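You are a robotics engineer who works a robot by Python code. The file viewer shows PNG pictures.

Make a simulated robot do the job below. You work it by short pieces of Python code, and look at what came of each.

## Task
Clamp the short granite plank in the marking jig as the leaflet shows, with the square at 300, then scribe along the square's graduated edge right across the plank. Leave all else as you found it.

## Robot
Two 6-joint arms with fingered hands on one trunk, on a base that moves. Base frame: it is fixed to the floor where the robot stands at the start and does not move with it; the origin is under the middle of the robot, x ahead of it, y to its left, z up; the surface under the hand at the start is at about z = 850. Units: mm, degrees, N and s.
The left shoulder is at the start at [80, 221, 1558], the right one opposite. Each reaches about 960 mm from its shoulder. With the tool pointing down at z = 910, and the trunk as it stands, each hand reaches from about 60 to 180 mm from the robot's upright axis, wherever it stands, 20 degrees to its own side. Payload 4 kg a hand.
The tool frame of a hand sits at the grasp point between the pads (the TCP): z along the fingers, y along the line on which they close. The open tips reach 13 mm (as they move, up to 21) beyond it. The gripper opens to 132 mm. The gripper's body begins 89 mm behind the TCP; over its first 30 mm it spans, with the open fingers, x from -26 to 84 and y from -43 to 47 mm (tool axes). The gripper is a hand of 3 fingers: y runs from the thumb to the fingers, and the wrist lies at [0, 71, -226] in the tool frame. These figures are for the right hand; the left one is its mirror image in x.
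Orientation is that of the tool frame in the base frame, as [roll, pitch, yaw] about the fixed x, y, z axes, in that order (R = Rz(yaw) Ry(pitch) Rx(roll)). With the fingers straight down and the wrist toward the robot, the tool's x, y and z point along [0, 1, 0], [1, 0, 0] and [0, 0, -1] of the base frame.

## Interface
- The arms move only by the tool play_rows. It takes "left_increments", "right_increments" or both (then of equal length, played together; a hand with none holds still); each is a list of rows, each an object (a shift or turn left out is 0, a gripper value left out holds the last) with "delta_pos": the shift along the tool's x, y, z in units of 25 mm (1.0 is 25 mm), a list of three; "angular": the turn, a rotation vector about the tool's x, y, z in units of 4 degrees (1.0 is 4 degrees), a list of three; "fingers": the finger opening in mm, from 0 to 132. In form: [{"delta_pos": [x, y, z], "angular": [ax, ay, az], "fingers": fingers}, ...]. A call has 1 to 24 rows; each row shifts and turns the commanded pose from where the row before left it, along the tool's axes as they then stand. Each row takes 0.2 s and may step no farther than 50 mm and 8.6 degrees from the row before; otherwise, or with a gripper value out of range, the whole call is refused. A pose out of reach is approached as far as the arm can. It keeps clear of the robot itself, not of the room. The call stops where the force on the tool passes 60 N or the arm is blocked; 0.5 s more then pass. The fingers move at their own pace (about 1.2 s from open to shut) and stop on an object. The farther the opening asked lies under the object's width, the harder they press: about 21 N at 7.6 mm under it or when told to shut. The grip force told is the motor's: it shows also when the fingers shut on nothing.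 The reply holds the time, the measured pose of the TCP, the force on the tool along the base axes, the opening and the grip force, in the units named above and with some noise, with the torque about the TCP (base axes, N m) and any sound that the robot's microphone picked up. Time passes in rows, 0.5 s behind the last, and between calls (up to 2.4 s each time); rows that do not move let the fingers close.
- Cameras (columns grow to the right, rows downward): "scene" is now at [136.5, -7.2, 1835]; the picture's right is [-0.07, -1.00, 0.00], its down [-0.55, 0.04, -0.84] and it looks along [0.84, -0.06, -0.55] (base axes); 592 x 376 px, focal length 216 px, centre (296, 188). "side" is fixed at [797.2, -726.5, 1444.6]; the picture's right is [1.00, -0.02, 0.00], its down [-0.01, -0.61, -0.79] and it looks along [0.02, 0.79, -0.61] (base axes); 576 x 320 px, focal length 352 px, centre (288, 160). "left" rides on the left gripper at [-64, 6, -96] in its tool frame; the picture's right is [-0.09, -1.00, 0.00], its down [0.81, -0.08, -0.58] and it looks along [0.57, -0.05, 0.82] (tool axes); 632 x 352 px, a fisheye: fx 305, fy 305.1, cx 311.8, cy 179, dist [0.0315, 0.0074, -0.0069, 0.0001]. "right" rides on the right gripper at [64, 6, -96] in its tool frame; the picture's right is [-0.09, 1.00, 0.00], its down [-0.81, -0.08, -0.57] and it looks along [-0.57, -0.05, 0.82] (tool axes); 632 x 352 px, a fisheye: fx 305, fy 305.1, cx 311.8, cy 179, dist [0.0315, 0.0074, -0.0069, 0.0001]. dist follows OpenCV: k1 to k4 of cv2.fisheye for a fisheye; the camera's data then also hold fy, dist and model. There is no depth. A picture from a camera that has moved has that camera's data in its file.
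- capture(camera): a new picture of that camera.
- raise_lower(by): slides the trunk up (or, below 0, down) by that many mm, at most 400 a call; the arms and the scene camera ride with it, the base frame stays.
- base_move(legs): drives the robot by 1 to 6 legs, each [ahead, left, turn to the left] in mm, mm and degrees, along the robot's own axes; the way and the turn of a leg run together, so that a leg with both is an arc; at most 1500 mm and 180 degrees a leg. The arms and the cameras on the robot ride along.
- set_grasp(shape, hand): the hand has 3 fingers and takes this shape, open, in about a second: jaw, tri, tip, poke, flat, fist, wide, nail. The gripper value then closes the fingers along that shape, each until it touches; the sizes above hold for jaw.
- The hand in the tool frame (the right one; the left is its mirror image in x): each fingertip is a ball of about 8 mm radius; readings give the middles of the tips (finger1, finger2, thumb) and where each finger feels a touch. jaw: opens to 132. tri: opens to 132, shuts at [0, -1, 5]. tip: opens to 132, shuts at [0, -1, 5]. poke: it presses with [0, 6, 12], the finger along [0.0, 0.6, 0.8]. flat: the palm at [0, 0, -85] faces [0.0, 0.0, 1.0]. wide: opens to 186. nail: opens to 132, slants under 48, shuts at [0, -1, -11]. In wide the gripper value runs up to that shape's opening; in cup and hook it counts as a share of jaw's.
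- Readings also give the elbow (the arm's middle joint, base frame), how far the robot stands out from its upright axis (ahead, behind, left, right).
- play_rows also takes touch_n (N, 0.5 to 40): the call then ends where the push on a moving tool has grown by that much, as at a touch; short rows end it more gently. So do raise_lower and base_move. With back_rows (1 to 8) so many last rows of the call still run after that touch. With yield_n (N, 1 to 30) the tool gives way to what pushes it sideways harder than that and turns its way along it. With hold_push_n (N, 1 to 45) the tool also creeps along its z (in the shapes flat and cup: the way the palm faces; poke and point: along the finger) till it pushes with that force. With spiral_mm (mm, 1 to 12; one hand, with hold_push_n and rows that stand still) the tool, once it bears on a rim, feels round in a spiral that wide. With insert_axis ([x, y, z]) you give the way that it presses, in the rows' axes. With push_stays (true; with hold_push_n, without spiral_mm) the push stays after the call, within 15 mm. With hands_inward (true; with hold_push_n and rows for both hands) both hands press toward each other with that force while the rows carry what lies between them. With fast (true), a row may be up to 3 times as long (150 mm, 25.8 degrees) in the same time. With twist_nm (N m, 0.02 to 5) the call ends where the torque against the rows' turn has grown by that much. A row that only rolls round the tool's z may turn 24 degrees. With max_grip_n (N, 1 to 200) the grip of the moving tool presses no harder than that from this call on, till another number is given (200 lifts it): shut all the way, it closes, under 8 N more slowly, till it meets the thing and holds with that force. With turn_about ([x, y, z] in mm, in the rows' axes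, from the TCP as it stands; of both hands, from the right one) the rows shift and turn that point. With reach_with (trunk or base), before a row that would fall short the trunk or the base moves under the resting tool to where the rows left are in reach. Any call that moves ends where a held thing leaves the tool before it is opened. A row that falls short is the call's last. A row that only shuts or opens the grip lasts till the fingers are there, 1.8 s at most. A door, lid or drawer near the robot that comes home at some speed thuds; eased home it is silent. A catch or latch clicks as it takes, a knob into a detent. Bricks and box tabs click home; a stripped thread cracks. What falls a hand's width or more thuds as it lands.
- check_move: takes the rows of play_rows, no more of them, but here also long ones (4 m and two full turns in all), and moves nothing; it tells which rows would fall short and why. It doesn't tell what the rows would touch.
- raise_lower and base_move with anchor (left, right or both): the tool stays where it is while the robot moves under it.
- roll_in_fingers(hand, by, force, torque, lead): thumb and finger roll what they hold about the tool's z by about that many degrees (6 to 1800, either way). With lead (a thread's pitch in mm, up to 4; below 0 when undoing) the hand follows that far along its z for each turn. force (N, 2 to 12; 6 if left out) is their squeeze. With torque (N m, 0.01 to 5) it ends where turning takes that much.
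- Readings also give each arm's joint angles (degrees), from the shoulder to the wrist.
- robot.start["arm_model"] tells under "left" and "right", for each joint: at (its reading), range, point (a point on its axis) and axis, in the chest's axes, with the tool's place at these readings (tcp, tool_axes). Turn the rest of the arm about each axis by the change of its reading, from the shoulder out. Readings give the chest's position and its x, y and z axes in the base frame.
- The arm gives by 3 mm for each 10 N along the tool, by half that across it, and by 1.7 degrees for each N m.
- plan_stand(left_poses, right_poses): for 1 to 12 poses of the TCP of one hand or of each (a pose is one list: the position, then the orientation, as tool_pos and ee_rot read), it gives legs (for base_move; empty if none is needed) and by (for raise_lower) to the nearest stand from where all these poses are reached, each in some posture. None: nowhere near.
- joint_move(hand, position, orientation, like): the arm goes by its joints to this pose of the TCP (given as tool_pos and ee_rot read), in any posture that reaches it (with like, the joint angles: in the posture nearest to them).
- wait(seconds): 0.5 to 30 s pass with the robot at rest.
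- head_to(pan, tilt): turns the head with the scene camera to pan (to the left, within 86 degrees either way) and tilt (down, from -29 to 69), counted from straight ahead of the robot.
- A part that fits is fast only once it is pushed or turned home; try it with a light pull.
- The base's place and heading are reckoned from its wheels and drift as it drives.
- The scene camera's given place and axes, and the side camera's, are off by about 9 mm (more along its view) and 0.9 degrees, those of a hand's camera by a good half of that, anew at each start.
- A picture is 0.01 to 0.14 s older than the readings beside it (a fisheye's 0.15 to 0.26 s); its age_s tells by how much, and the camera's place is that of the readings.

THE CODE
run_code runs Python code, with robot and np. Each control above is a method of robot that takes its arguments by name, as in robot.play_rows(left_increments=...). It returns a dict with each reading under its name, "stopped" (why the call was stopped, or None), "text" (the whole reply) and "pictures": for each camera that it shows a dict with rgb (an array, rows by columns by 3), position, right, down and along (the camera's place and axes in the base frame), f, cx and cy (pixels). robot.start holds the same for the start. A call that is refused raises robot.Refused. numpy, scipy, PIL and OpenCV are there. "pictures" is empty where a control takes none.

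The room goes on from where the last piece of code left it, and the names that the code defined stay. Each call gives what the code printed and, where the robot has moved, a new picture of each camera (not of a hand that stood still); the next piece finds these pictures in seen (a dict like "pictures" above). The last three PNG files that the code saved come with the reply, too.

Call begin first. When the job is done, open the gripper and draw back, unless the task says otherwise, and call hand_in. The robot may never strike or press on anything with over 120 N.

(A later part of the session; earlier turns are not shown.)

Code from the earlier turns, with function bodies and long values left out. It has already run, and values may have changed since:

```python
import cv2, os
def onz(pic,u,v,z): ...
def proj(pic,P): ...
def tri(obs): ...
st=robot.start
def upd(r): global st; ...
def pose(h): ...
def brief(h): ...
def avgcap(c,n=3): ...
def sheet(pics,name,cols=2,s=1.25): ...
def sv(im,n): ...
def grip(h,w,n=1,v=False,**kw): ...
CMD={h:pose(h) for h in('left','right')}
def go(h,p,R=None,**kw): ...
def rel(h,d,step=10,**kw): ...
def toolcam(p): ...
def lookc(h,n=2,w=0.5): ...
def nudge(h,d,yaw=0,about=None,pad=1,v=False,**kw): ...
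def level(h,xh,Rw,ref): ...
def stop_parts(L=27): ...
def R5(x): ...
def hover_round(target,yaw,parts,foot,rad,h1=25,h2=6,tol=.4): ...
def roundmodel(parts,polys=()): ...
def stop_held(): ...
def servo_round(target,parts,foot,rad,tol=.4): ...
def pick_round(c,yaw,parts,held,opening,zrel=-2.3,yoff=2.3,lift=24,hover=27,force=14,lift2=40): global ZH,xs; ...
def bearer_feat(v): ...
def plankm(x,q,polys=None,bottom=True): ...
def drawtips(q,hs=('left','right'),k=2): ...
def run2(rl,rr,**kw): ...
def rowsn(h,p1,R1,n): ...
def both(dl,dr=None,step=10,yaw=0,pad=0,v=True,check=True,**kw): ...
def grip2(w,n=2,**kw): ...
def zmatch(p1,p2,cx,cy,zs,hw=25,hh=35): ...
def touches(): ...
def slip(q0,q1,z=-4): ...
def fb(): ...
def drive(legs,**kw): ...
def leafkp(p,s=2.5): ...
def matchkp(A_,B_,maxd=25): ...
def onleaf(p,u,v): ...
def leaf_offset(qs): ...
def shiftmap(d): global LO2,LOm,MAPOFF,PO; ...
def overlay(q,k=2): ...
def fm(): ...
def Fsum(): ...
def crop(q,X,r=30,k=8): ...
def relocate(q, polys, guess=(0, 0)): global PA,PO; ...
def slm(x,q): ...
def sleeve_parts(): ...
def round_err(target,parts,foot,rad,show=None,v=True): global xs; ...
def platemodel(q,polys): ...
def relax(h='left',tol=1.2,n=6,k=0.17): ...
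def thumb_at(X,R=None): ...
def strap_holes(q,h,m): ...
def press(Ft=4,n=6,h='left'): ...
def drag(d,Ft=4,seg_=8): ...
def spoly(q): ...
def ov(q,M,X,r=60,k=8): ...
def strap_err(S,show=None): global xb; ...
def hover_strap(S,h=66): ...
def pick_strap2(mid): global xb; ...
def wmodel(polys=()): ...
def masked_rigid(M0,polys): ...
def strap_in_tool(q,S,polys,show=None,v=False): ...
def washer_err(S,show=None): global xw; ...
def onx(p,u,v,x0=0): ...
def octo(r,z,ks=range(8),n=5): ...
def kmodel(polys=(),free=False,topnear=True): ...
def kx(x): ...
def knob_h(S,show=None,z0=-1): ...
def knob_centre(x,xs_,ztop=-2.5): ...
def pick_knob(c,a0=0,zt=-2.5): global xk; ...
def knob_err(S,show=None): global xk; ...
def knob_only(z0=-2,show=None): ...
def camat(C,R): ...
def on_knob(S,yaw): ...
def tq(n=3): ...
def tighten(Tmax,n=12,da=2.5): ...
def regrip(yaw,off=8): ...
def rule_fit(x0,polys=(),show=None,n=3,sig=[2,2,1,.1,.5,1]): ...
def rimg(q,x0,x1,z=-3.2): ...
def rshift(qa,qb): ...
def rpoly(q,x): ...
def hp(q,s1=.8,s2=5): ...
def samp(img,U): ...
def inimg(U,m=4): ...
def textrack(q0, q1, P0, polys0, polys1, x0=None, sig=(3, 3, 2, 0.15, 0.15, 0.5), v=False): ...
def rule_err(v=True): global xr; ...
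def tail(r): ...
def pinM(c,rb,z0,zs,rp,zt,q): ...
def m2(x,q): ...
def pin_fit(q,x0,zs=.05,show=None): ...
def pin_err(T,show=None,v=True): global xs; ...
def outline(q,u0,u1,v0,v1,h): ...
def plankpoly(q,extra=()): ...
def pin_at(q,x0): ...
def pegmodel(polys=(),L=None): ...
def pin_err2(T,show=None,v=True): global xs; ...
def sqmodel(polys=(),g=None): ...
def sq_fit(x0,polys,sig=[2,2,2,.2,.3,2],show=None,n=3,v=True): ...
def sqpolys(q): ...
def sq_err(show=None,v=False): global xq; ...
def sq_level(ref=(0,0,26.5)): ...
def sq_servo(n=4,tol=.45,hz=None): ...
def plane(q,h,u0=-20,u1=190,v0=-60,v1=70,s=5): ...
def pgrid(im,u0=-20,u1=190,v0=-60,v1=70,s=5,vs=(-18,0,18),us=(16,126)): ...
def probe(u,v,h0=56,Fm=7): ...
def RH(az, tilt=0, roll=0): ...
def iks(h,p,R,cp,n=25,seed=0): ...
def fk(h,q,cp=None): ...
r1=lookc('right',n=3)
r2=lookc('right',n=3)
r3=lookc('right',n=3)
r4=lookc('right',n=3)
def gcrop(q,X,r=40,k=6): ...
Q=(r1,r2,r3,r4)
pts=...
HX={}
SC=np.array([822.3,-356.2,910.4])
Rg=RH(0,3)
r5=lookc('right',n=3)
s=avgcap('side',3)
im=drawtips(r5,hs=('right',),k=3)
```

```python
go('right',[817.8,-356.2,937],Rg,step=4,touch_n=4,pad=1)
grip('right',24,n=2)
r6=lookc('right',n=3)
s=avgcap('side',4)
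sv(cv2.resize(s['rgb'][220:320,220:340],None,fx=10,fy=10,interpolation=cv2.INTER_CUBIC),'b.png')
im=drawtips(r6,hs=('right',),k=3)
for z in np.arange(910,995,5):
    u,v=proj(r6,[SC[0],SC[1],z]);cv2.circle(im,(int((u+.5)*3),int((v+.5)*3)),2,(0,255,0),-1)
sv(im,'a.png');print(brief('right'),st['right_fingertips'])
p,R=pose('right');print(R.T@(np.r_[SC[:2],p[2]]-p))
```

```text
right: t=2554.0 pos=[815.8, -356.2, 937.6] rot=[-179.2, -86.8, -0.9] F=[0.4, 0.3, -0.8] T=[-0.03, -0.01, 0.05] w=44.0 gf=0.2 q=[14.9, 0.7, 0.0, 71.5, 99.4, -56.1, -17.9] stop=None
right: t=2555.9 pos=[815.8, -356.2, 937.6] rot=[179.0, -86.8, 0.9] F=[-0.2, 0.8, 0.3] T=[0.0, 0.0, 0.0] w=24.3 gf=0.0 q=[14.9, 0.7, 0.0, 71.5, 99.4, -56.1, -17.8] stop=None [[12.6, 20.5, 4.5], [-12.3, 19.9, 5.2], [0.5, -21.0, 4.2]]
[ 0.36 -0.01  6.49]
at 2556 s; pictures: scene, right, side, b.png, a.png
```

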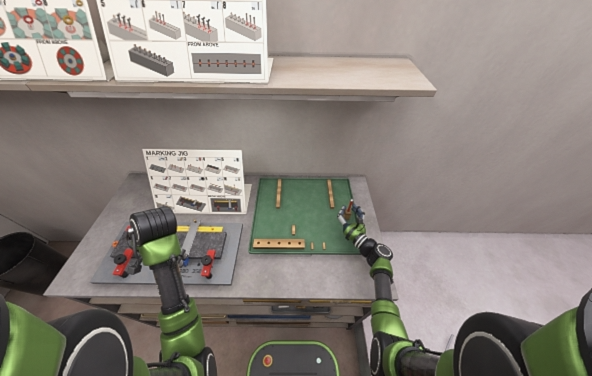

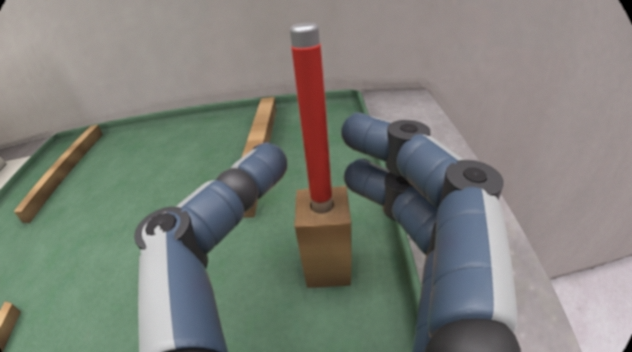

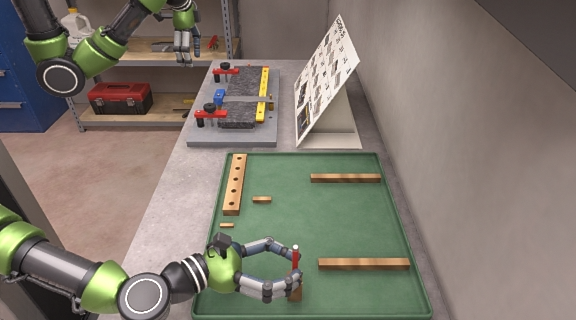

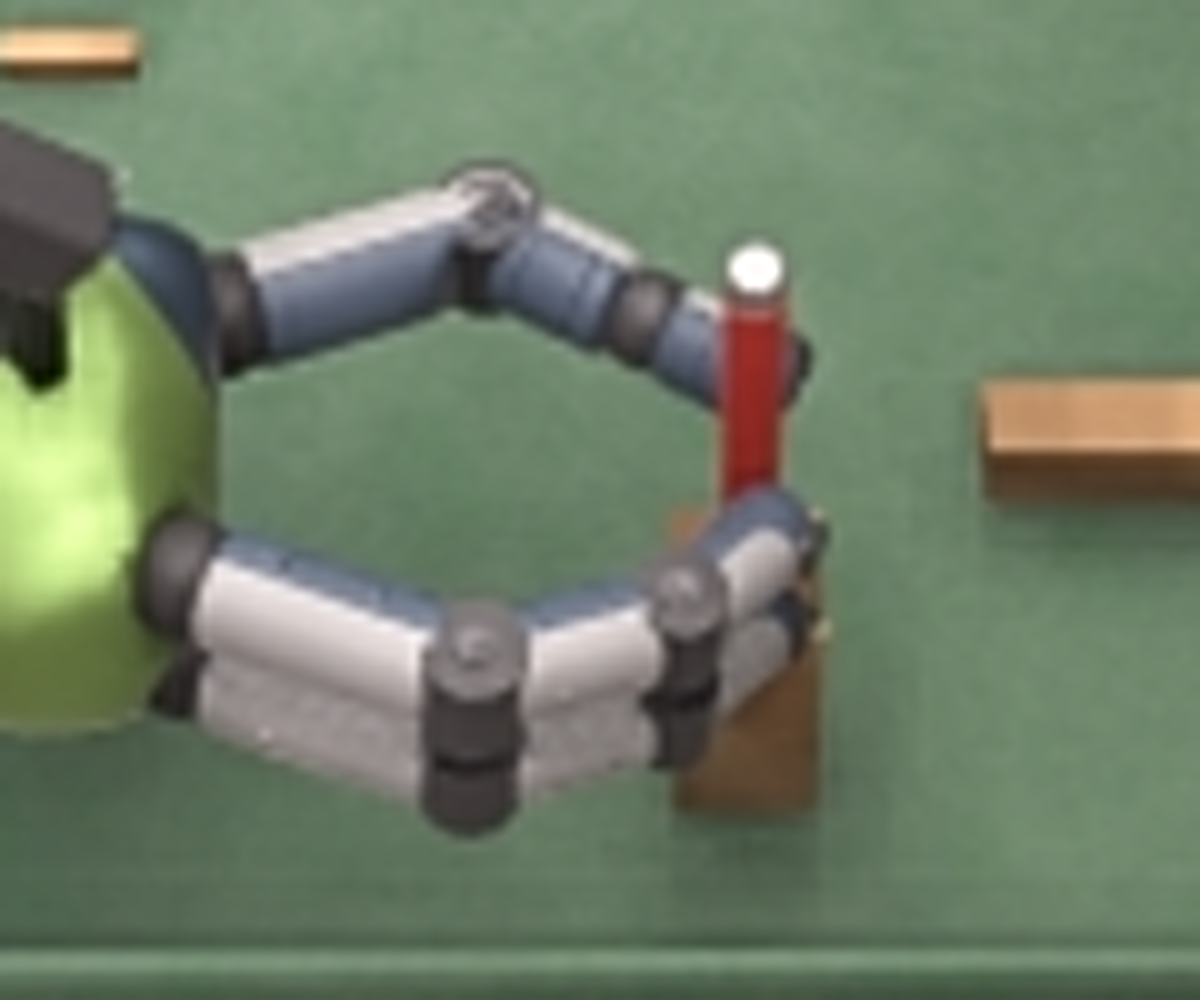

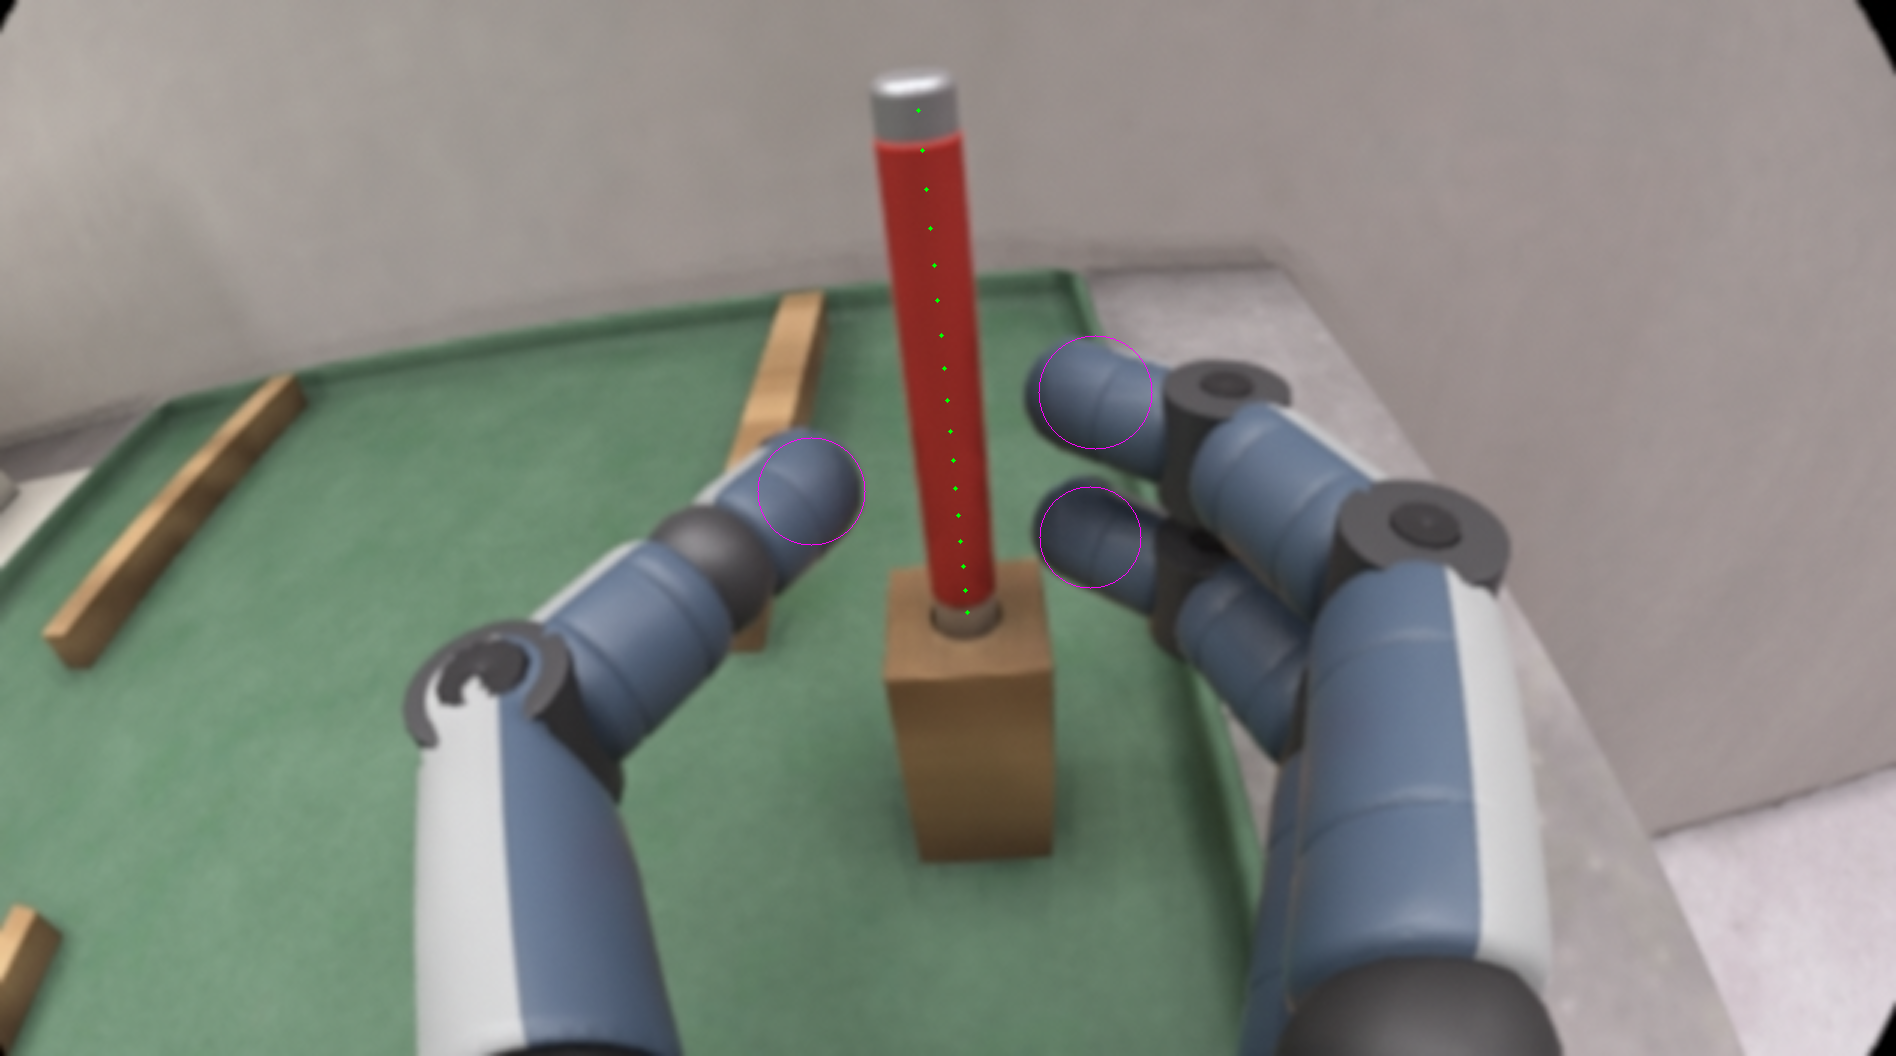

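```python
grip('right',0,n=4,v=True,max_grip_n=5);print(st.get('right_touch'),st['right_mean force'])
grip('right',0,n=4,v=True,max_grip_n=12);print(st.get('right_touch'),st['right_mean force'])
r7=lookc('right',n=3)
sv(drawtips(r7,hs=('right',),k=3),'a.png')
```

```text
right: t=2557.7 pos=[815.9, -356.2, 937.6] rot=[179.0, -86.8, 0.9] F=[0.2, -0.7, 0.3] T=[-0.02, -0.02, -0.01] w=4.8 gf=4.7 q=[14.9, 0.7, 0.0, 71.5, 99.4, -56.1, -17.9] stop=None [[12.7, 12.5, 4.9], [-12.2, 10.4, 5.8], [-0.1, -11.4, 4.0]]
[[11.3, 4.9, 2.6], [-12.1, 5.1, 3.8], [0.3, -3.5, 3.1]] [0.2, -0.09, -0.21]
right: t=2558.6 pos=[816.0, -356.2, 937.6] rot=[179.0, -86.8, 0.9] F=[1.0, 0.0, -0.1] T=[0.0, 0.02, 0.01] w=5.6 gf=12.2 q=[14.8, 0.8, 0.0, 71.5, 99.4, -56.1, -17.8] stop=None [[11.9, 11.6, 4.9], [-12.2, 10.4, 5.8], [-0.2, -9.7, 4.0]]
[[11.5, 5.1, 3.1], [-11.6, 6.6, 3.8], [0.1, -3.7, 2.1]] [0.44, -0.21, -0.34]
at 2559 s; pictures: scene, right, side, a.png
```

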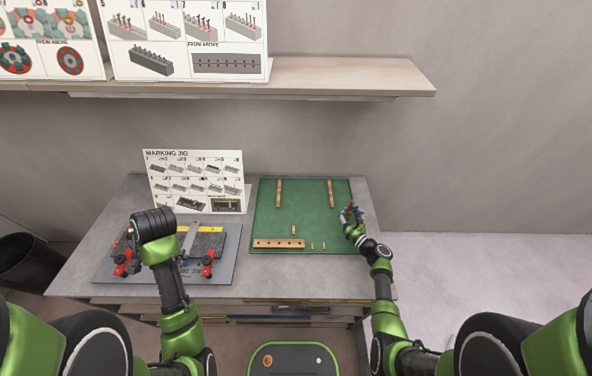

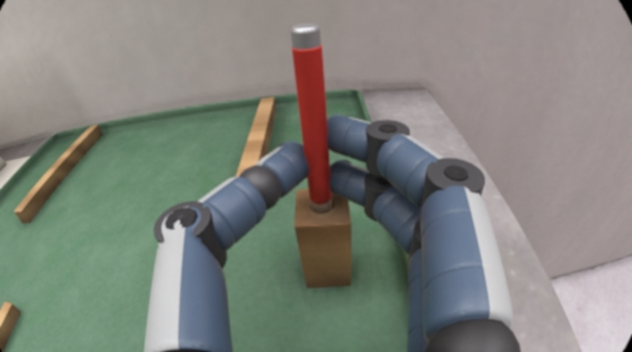

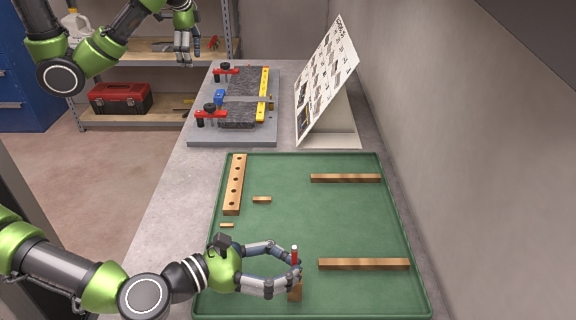

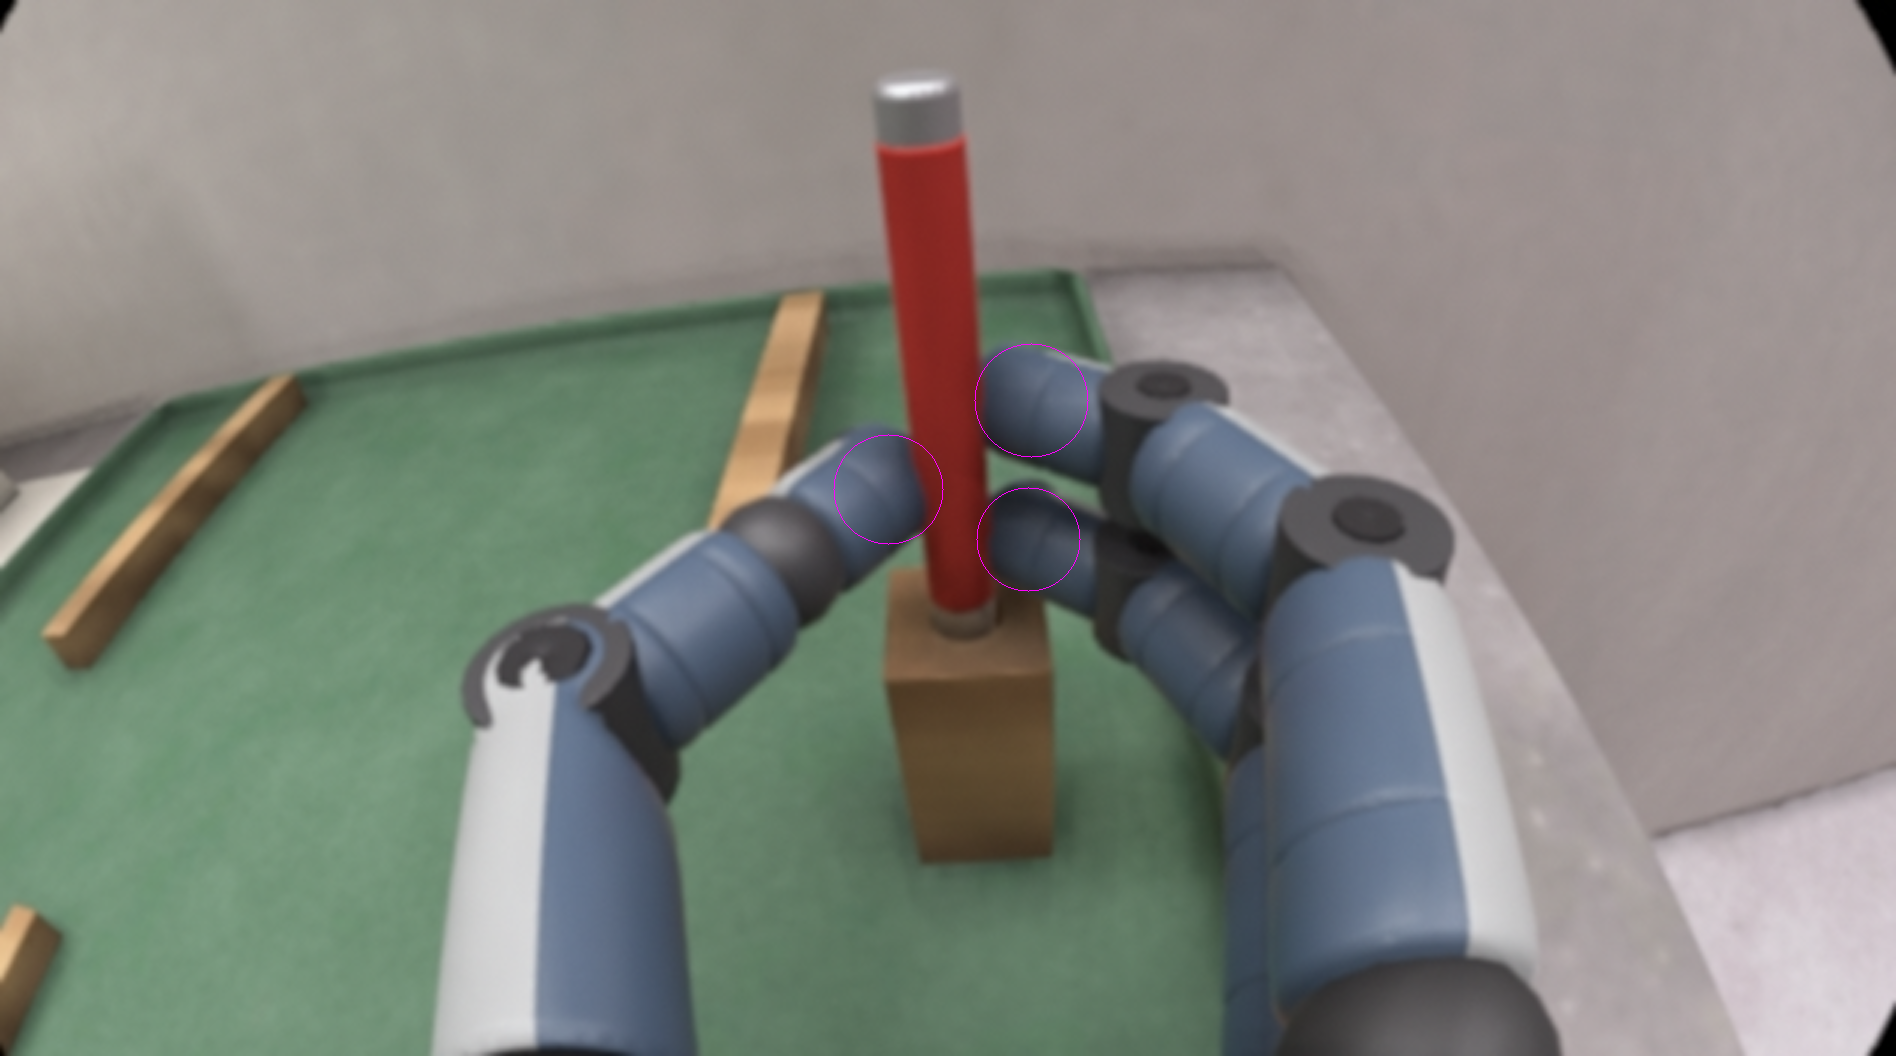

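```python
grip('right',20,n=3)
nudge('right',[-4.5,0,0],pad=2);print(brief('right'))
grip('right',0,n=4,v=True,max_grip_n=5);print(st.get('right_touch'),st['right_mean force'])
T=[];F=[]
for i in range(4):
    upd(robot.wait(seconds=.5));T.append(st.get('right_touch'));F.append(st['right_fingertips'])
print(np.mean(T,0),np.mean(F,0))
```

```text
right: t=2561.4 pos=[813.5, -357.5, 936.0] rot=[179.0, -86.8, 0.9] F=[-0.1, 0.3, -0.7] T=[-0.01, 0.0, -0.02] w=20.4 gf=0.0 q=[15.0, 0.3, 0.0, 71.9, 99.4, -56.2, -17.9] stop=None
right: t=2563.2 pos=[813.4, -357.6, 935.9] rot=[179.0, -86.8, 0.9] F=[-0.6, 0.1, 0.0] T=[0.02, 0.0, -0.02] w=7.0 gf=5.3 q=[15.0, 0.3, 0.0, 71.9, 99.4, -56.2, -17.9] stop=None [[12.1, 11.2, 5.4], [-12.4, 12.3, 5.1], [-0.3, -10.7, 3.8]]
[[11.6, 6.3, 5.0], [-10.8, 4.6, 6.6], [0.9, -4.0, 6.2]] [0.02, 0.06, -0.06]
[[ 12.2    5.93   6.5 ]
 [-10.93   5.12   6.03]
 [ -0.07  -4.4    5.93]] [[ 12.1  11.2   5.4]
 [-12.4  12.3   5.1]
 [ -0.3 -10.7   3.8]]
at 2565 s; pictures: scene, right, side
```

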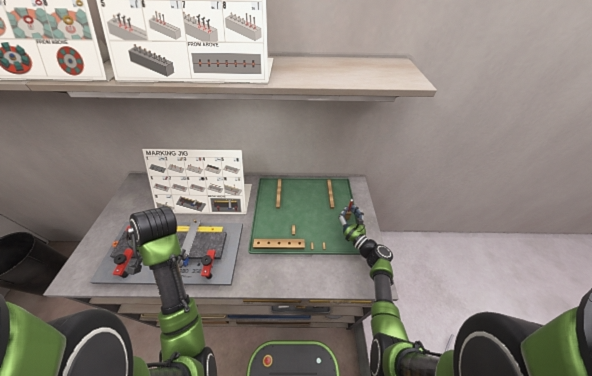

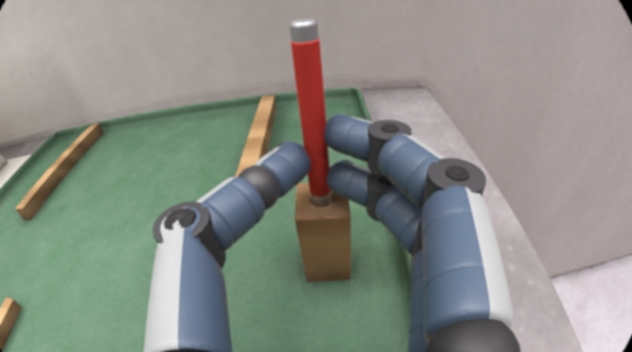

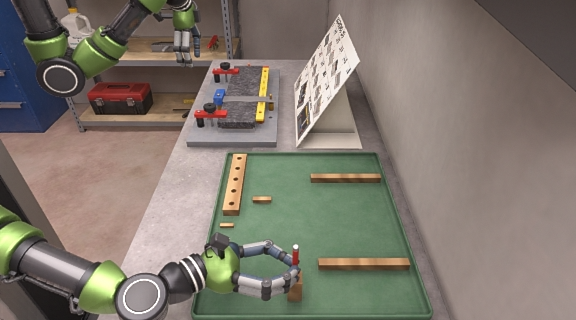

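```python
grip('right',20,n=3)
for i in range(6):
    nudge('right',[0.7,0.4,0],pad=2);p=pose('right')[0];print(p)
    if p[0]>814.3:break
def touches(n=4):
    T=[];F=[]
    for i in range(n):
        upd(robot.wait(seconds=.5));T.append(st.get('right_touch'));F.append(st['right_fingertips'])
    try:print(np.round(np.mean(T,0),1).tolist(),np.round(np.mean(F,0),1).tolist(),st['right_mean force'],st['right_grip_width'])
    except Exception:print(T,F)
grip('right',0,n=4,v=True,max_grip_n=5);touches()
```

```text
[ 813.4 -357.5  935.9]
[ 813.6 -355.5  936.7]
[ 814.4 -355.9  935.7]
right: t=2570.5 pos=[814.4, -356.1, 935.7] rot=[179.0, -86.8, 0.9] F=[-0.9, -0.9, 0.3] T=[-0.02, 0.01, -0.03] w=4.0 gf=5.3 q=[14.8, 0.3, 0.0, 71.9, 99.4, -56.0, -17.9] stop=None [[12.0, 10.6, 5.6], [-12.0, 12.2, 5.8], [0.2, -11.8, 3.0]]
[[10.6, 4.0, 5.9], [-11.9, 4.9, 7.2], [-0.4, -4.6, 5.0]] [[12.0, 10.6, 5.6], [-12.0, 12.2, 5.8], [0.2, -11.8, 3.0]] [-0.16, -0.56, 0.26] 4.0
at 2573 s; pictures: scene, side
```

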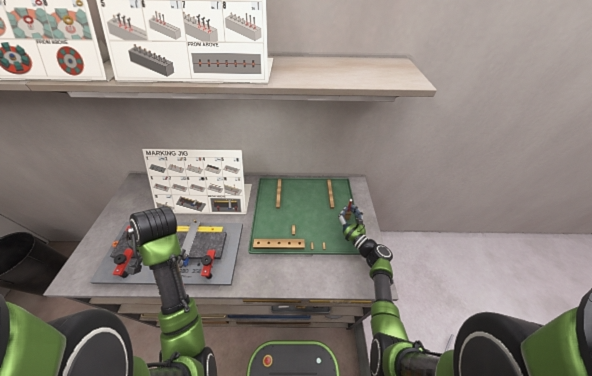

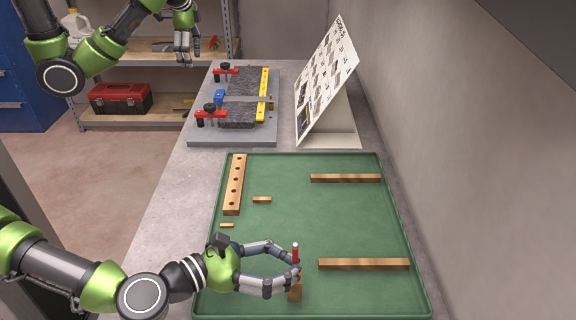

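```python
grip('right',20,n=3)
for i in range(6):
    nudge('right',[0.4,0,0],pad=2);p=pose('right')[0];print(p)
    if p[0]>814.8:break
grip('right',0,n=4,v=True,max_grip_n=5);touches()
```

```text
[ 817.  -356.   937.5]
right: t=2576.2 pos=[817.1, -356.1, 937.6] rot=[179.0, -86.8, 0.9] F=[0.5, 1.2, 0.9] T=[-0.03, -0.02, 0.04] w=6.0 gf=4.8 q=[14.9, 0.5, 0.0, 71.7, 99.4, -56.1, -17.9] stop=None [[11.9, 11.2, 5.8], [-12.4, 10.5, 4.9], [0.6, -10.7, 3.9]]
[[10.6, 4.9, 4.9], [-11.9, 5.4, 5.0], [-0.4, -5.2, 3.8]] [[11.9, 11.2, 5.8], [-12.4, 10.5, 4.9], [0.6, -10.7, 3.9]] [0.56, -0.25, 0.06] 5.9
at 2578 s; pictures: scene, side
```

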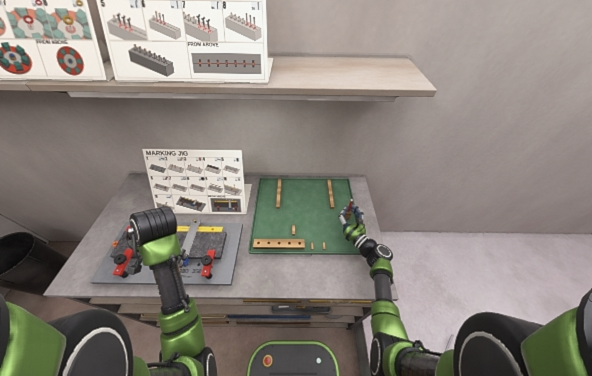

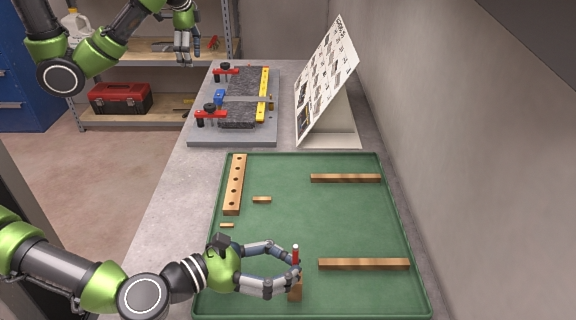

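```python
grip('right',0,n=4,v=True,max_grip_n=200);touches()
r8=lookc('right',n=3);GRASP=(CMD['right'][0].copy(),CMD['right'][1].copy());print(GRASP[0])
rel('right',[0,0,10],step=2,touch_n=4,pad=2);touches(2)
r9=lookc('right',n=3)
sheet([r8,r9],'a.png',cols=1,s=2)
```

```text
right: t=2579.1 pos=[817.1, -356.1, 937.5] rot=[179.0, -86.8, 0.9] F=[0.2, -0.3, -0.3] T=[0.01, 0.01, -0.01] w=6.0 gf=20.8 q=[14.9, 0.5, 0.0, 71.7, 99.4, -56.1, -17.9] stop=None [[11.9, 11.2, 5.8], [-12.4, 10.5, 4.9], [0.3, -10.0, 3.6]]
[[10.9, 5.0, 4.8], [-12.0, 5.0, 5.0], [-0.0, -4.1, 3.8]] [[11.9, 11.2, 5.8], [-12.4, 10.5, 4.9], [0.3, -10.0, 3.6]] [0.21, 0.04, -0.15] 6.0
[ 815.8 -355.   937. ]
right: t=2583.2 pos=[815.8, -356.7, 946.1] rot=[-179.2, -86.8, -0.9] F=[0.7, -0.2, -1.1] T=[-0.03, 0.01, 0.01] w=6.3 gf=21.0 q=[14.8, -0.1, 0.0, 74.1, 98.2, -55.8, -15.7] stop=None
[[10.6, 5.8, 3.8], [-11.8, 4.5, 4.8], [-0.2, -3.8, 4.6]] [[11.4, 9.4, 5.2], [-12.4, 10.5, 4.9], [0.3, -10.0, 3.6]] [0.32, -0.26, -0.52] 6.2
at 2585 s; pictures: scene, right, side, a.png
```

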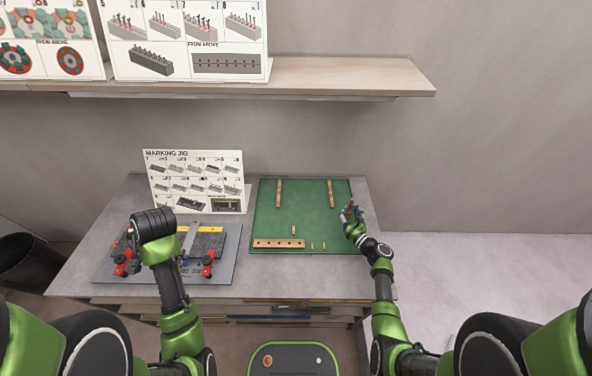

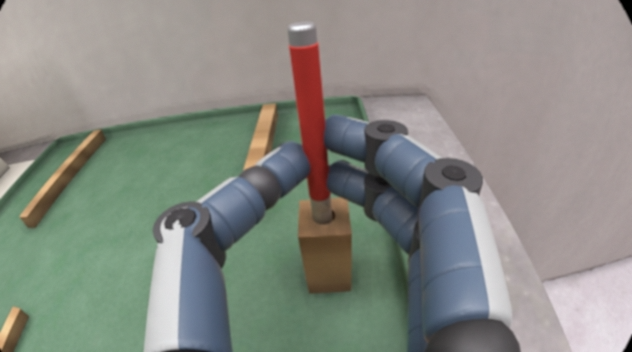

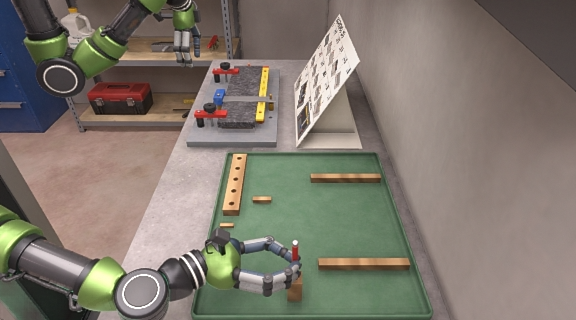

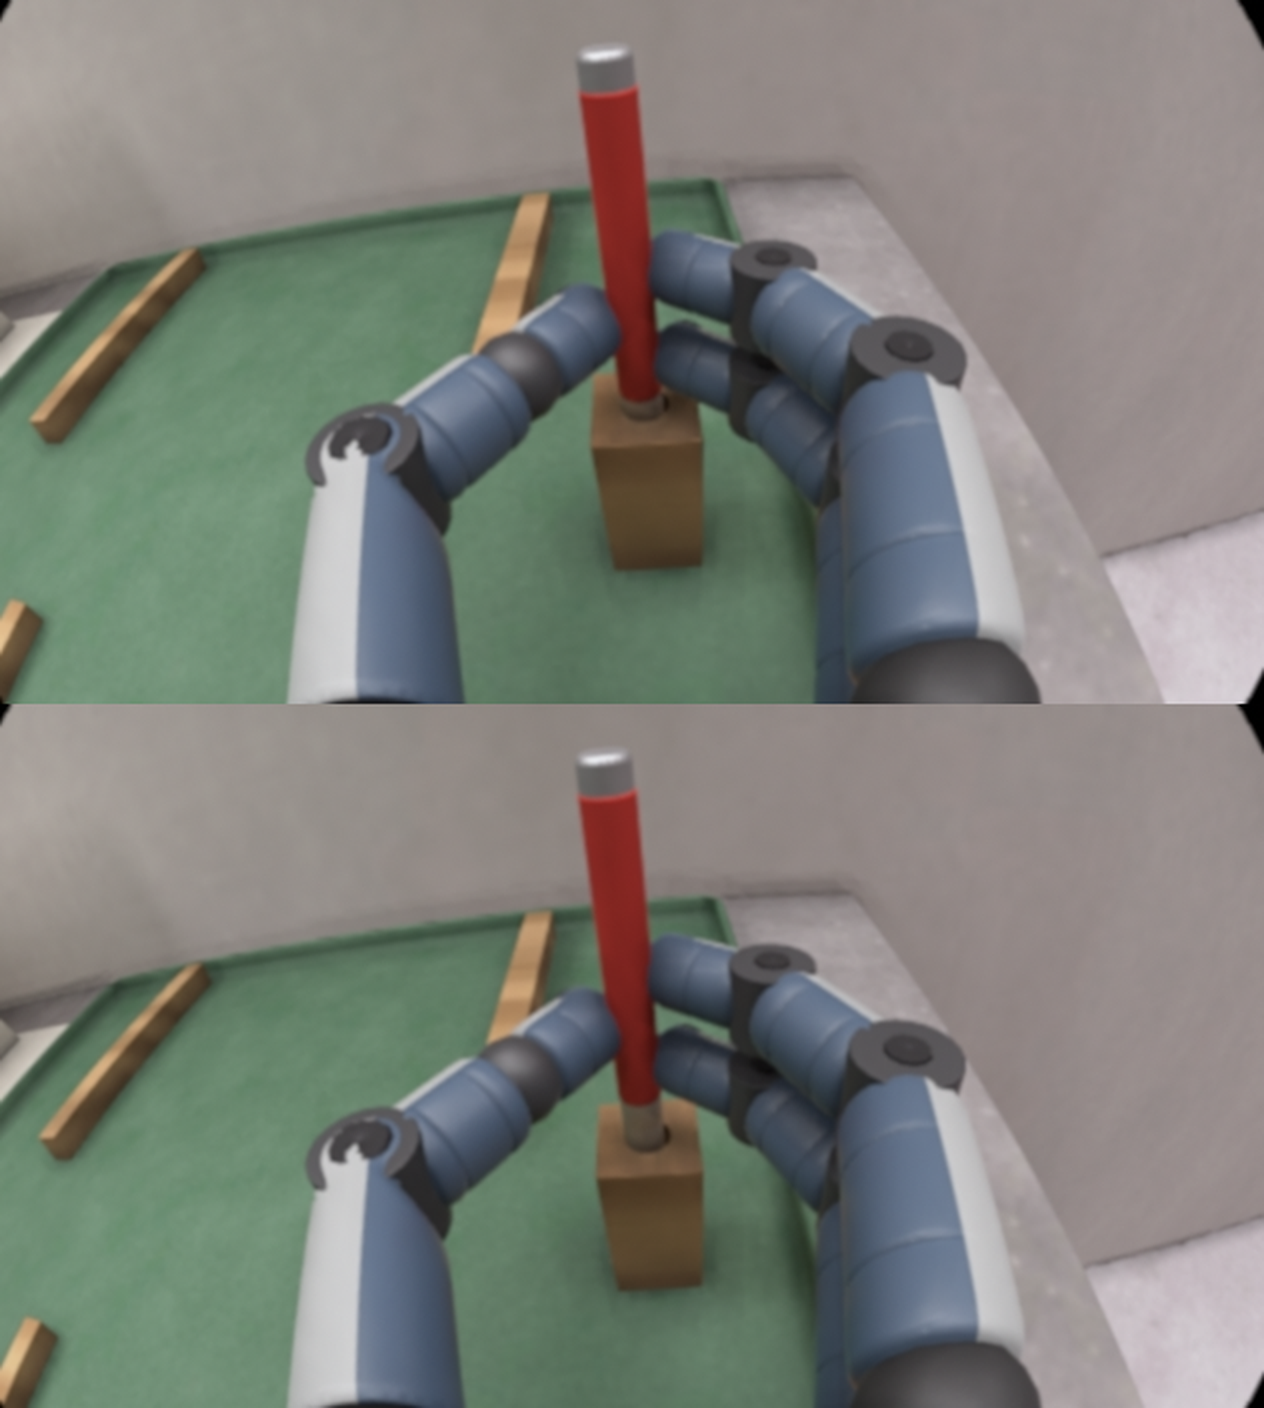

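```python
rel('right',[0,-0.7,25],step=3,touch_n=4,pad=1)
ra=lookc('right',n=2)
if not st['stopped']:
    rel('right',[0,0,35],step=4,touch_n=4,pad=1)
rb=lookc('right',n=4);touches(2)
s=avgcap('side',4)
sv(cv2.resize(s['rgb'][200:320,220:340],None,fx=8,fy=8,interpolation=cv2.INTER_CUBIC),'b.png')
sheet([ra,rb],'a.png',cols=1,s=2)
```

```text
right: t=2587.0 pos=[816.0, -354.9, 971.1] rot=[179.0, -86.8, 0.9] F=[0.5, 0.7, -0.9] T=[-0.02, -0.03, 0.02] w=5.9 gf=21.5 q=[14.7, -1.5, 0.0, 80.2, 95.1, -55.1, -10.2] stop=None
right: t=2589.8 pos=[816.4, -356.8, 1007.8] rot=[179.0, -86.8, 0.9] F=[0.1, 0.5, -0.3] T=[0.03, -0.01, 0.04] w=5.9 gf=20.8 q=[15.0, -2.9, 0.0, 87.8, 90.7, -55.1, -2.6] stop=None
[[12.2, 4.8, 5.0], [-11.5, 4.9, 5.1], [-0.5, -5.0, 4.1]] [[11.4, 9.4, 5.2], [-11.8, 9.3, 5.5], [0.4, -10.2, 3.6]] [0.12, 0.44, -0.99] 5.2
at 2591 s; pictures: scene, right, side, b.png, a.png
```

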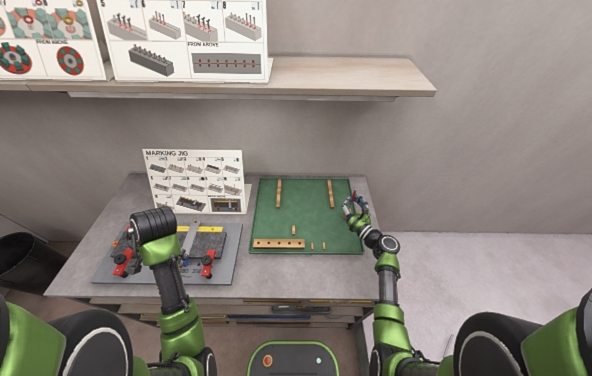

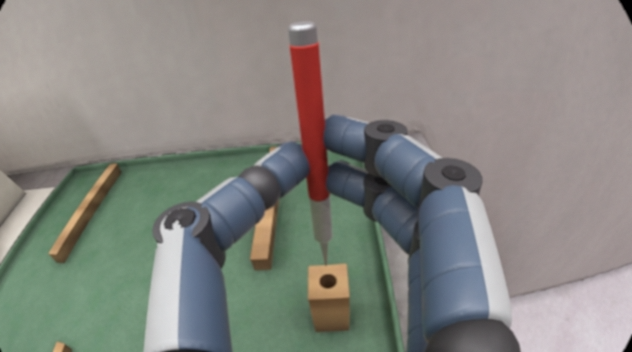

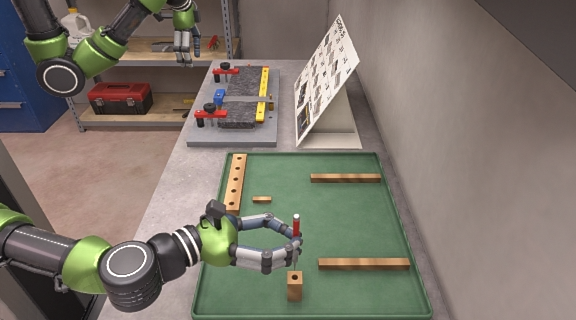

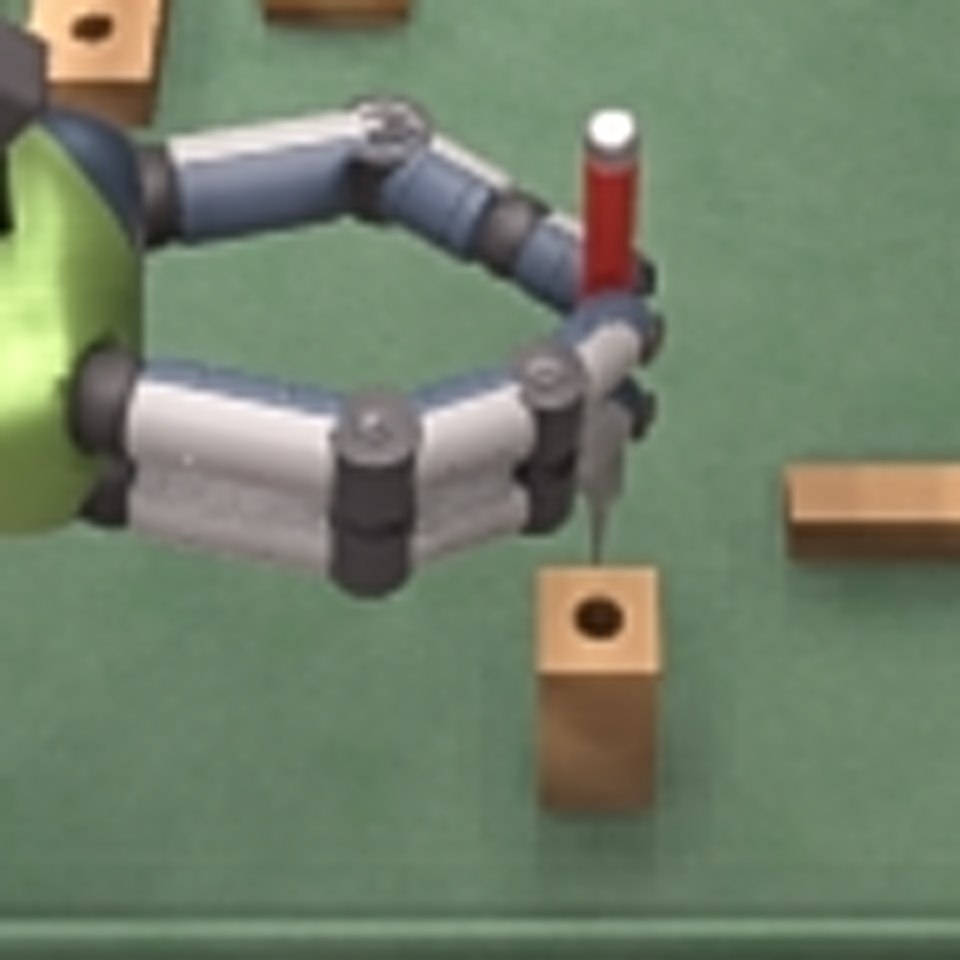

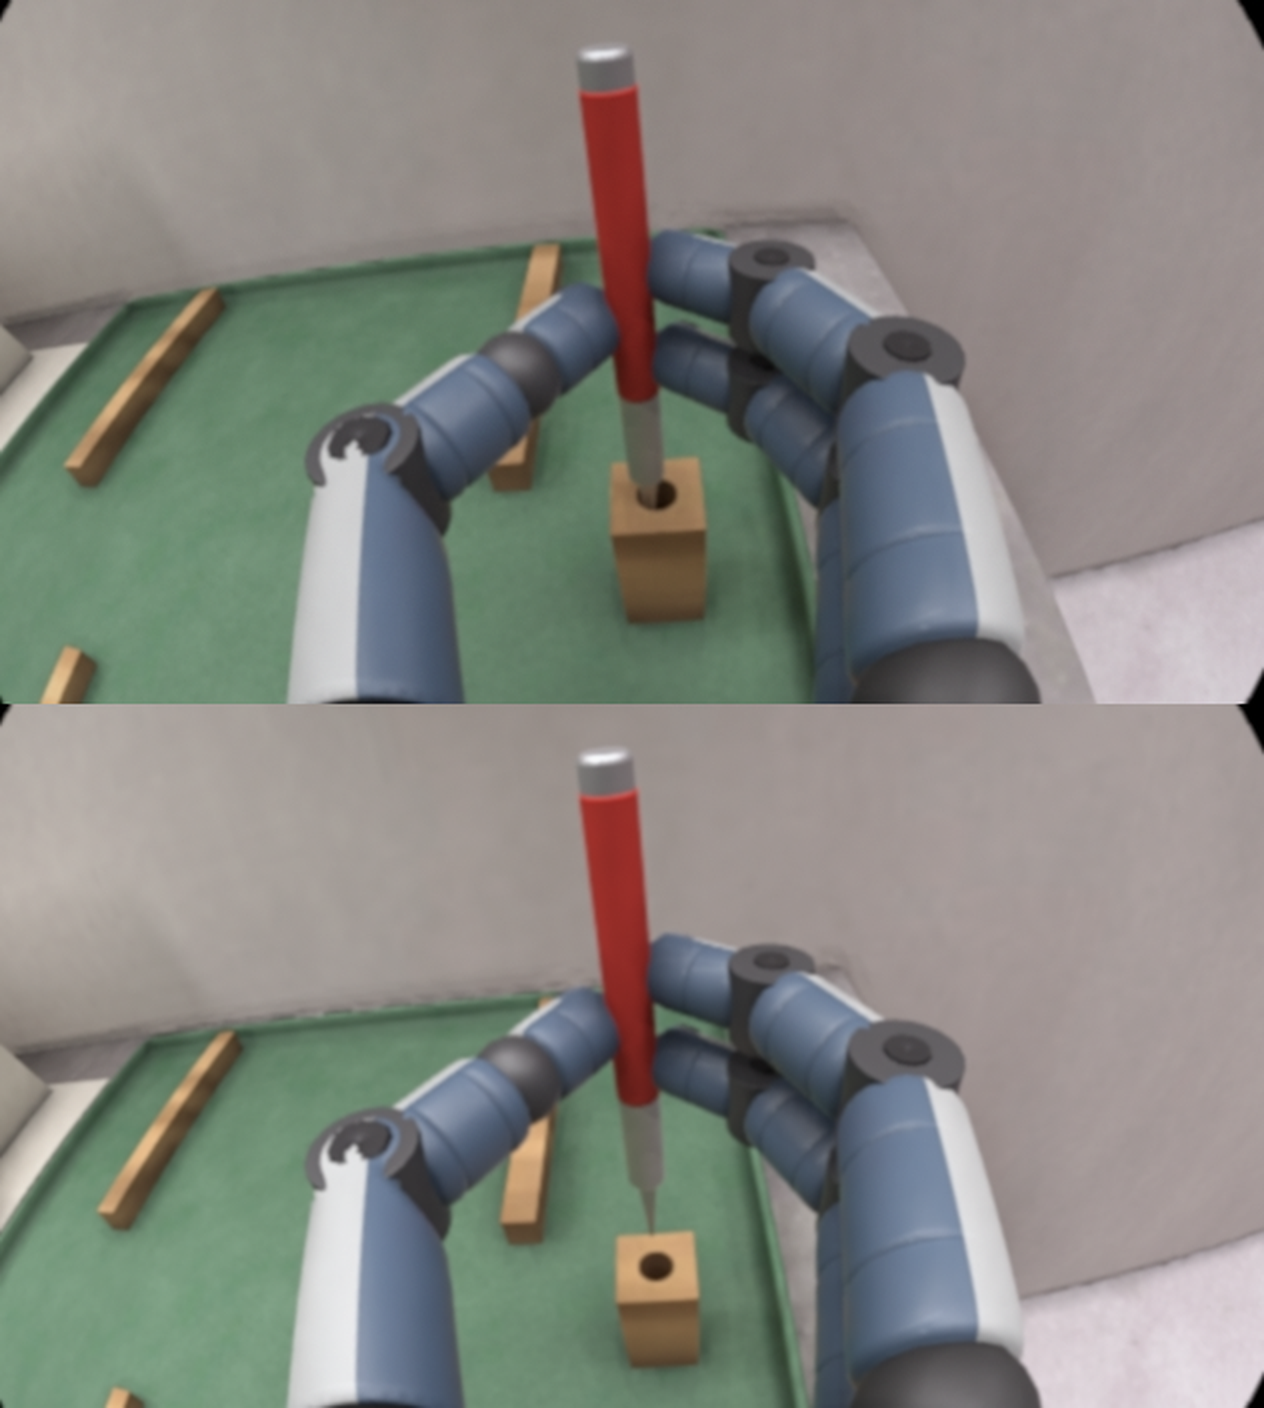

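```python
go('right',[780,-320,1010],None,step=10,pad=1)
rc=lookc('right',n=6)
s=avgcap('side',6)
tc=toolcam(rc)
sv(np.hstack([gcrop(tc,np.array([-62,0,9.]),r=45,k=10),gcrop(s,pose('right')[0]+[5,0,-40],r=45,k=10)]),'a.png')
```

```text
right: t=2593.0 pos=[780.8, -320.4, 1010.8] rot=[-179.8, -87.3, -0.1] F=[0.7, -0.3, -1.8] T=[0.01, 0.01, 0.02] w=5.5 gf=20.5 q=[10.5, -9.4, 0.0, 94.7, 91.1, -51.1, -2.6] stop=None
at 2593 s; pictures: scene, right, side, a.png
```

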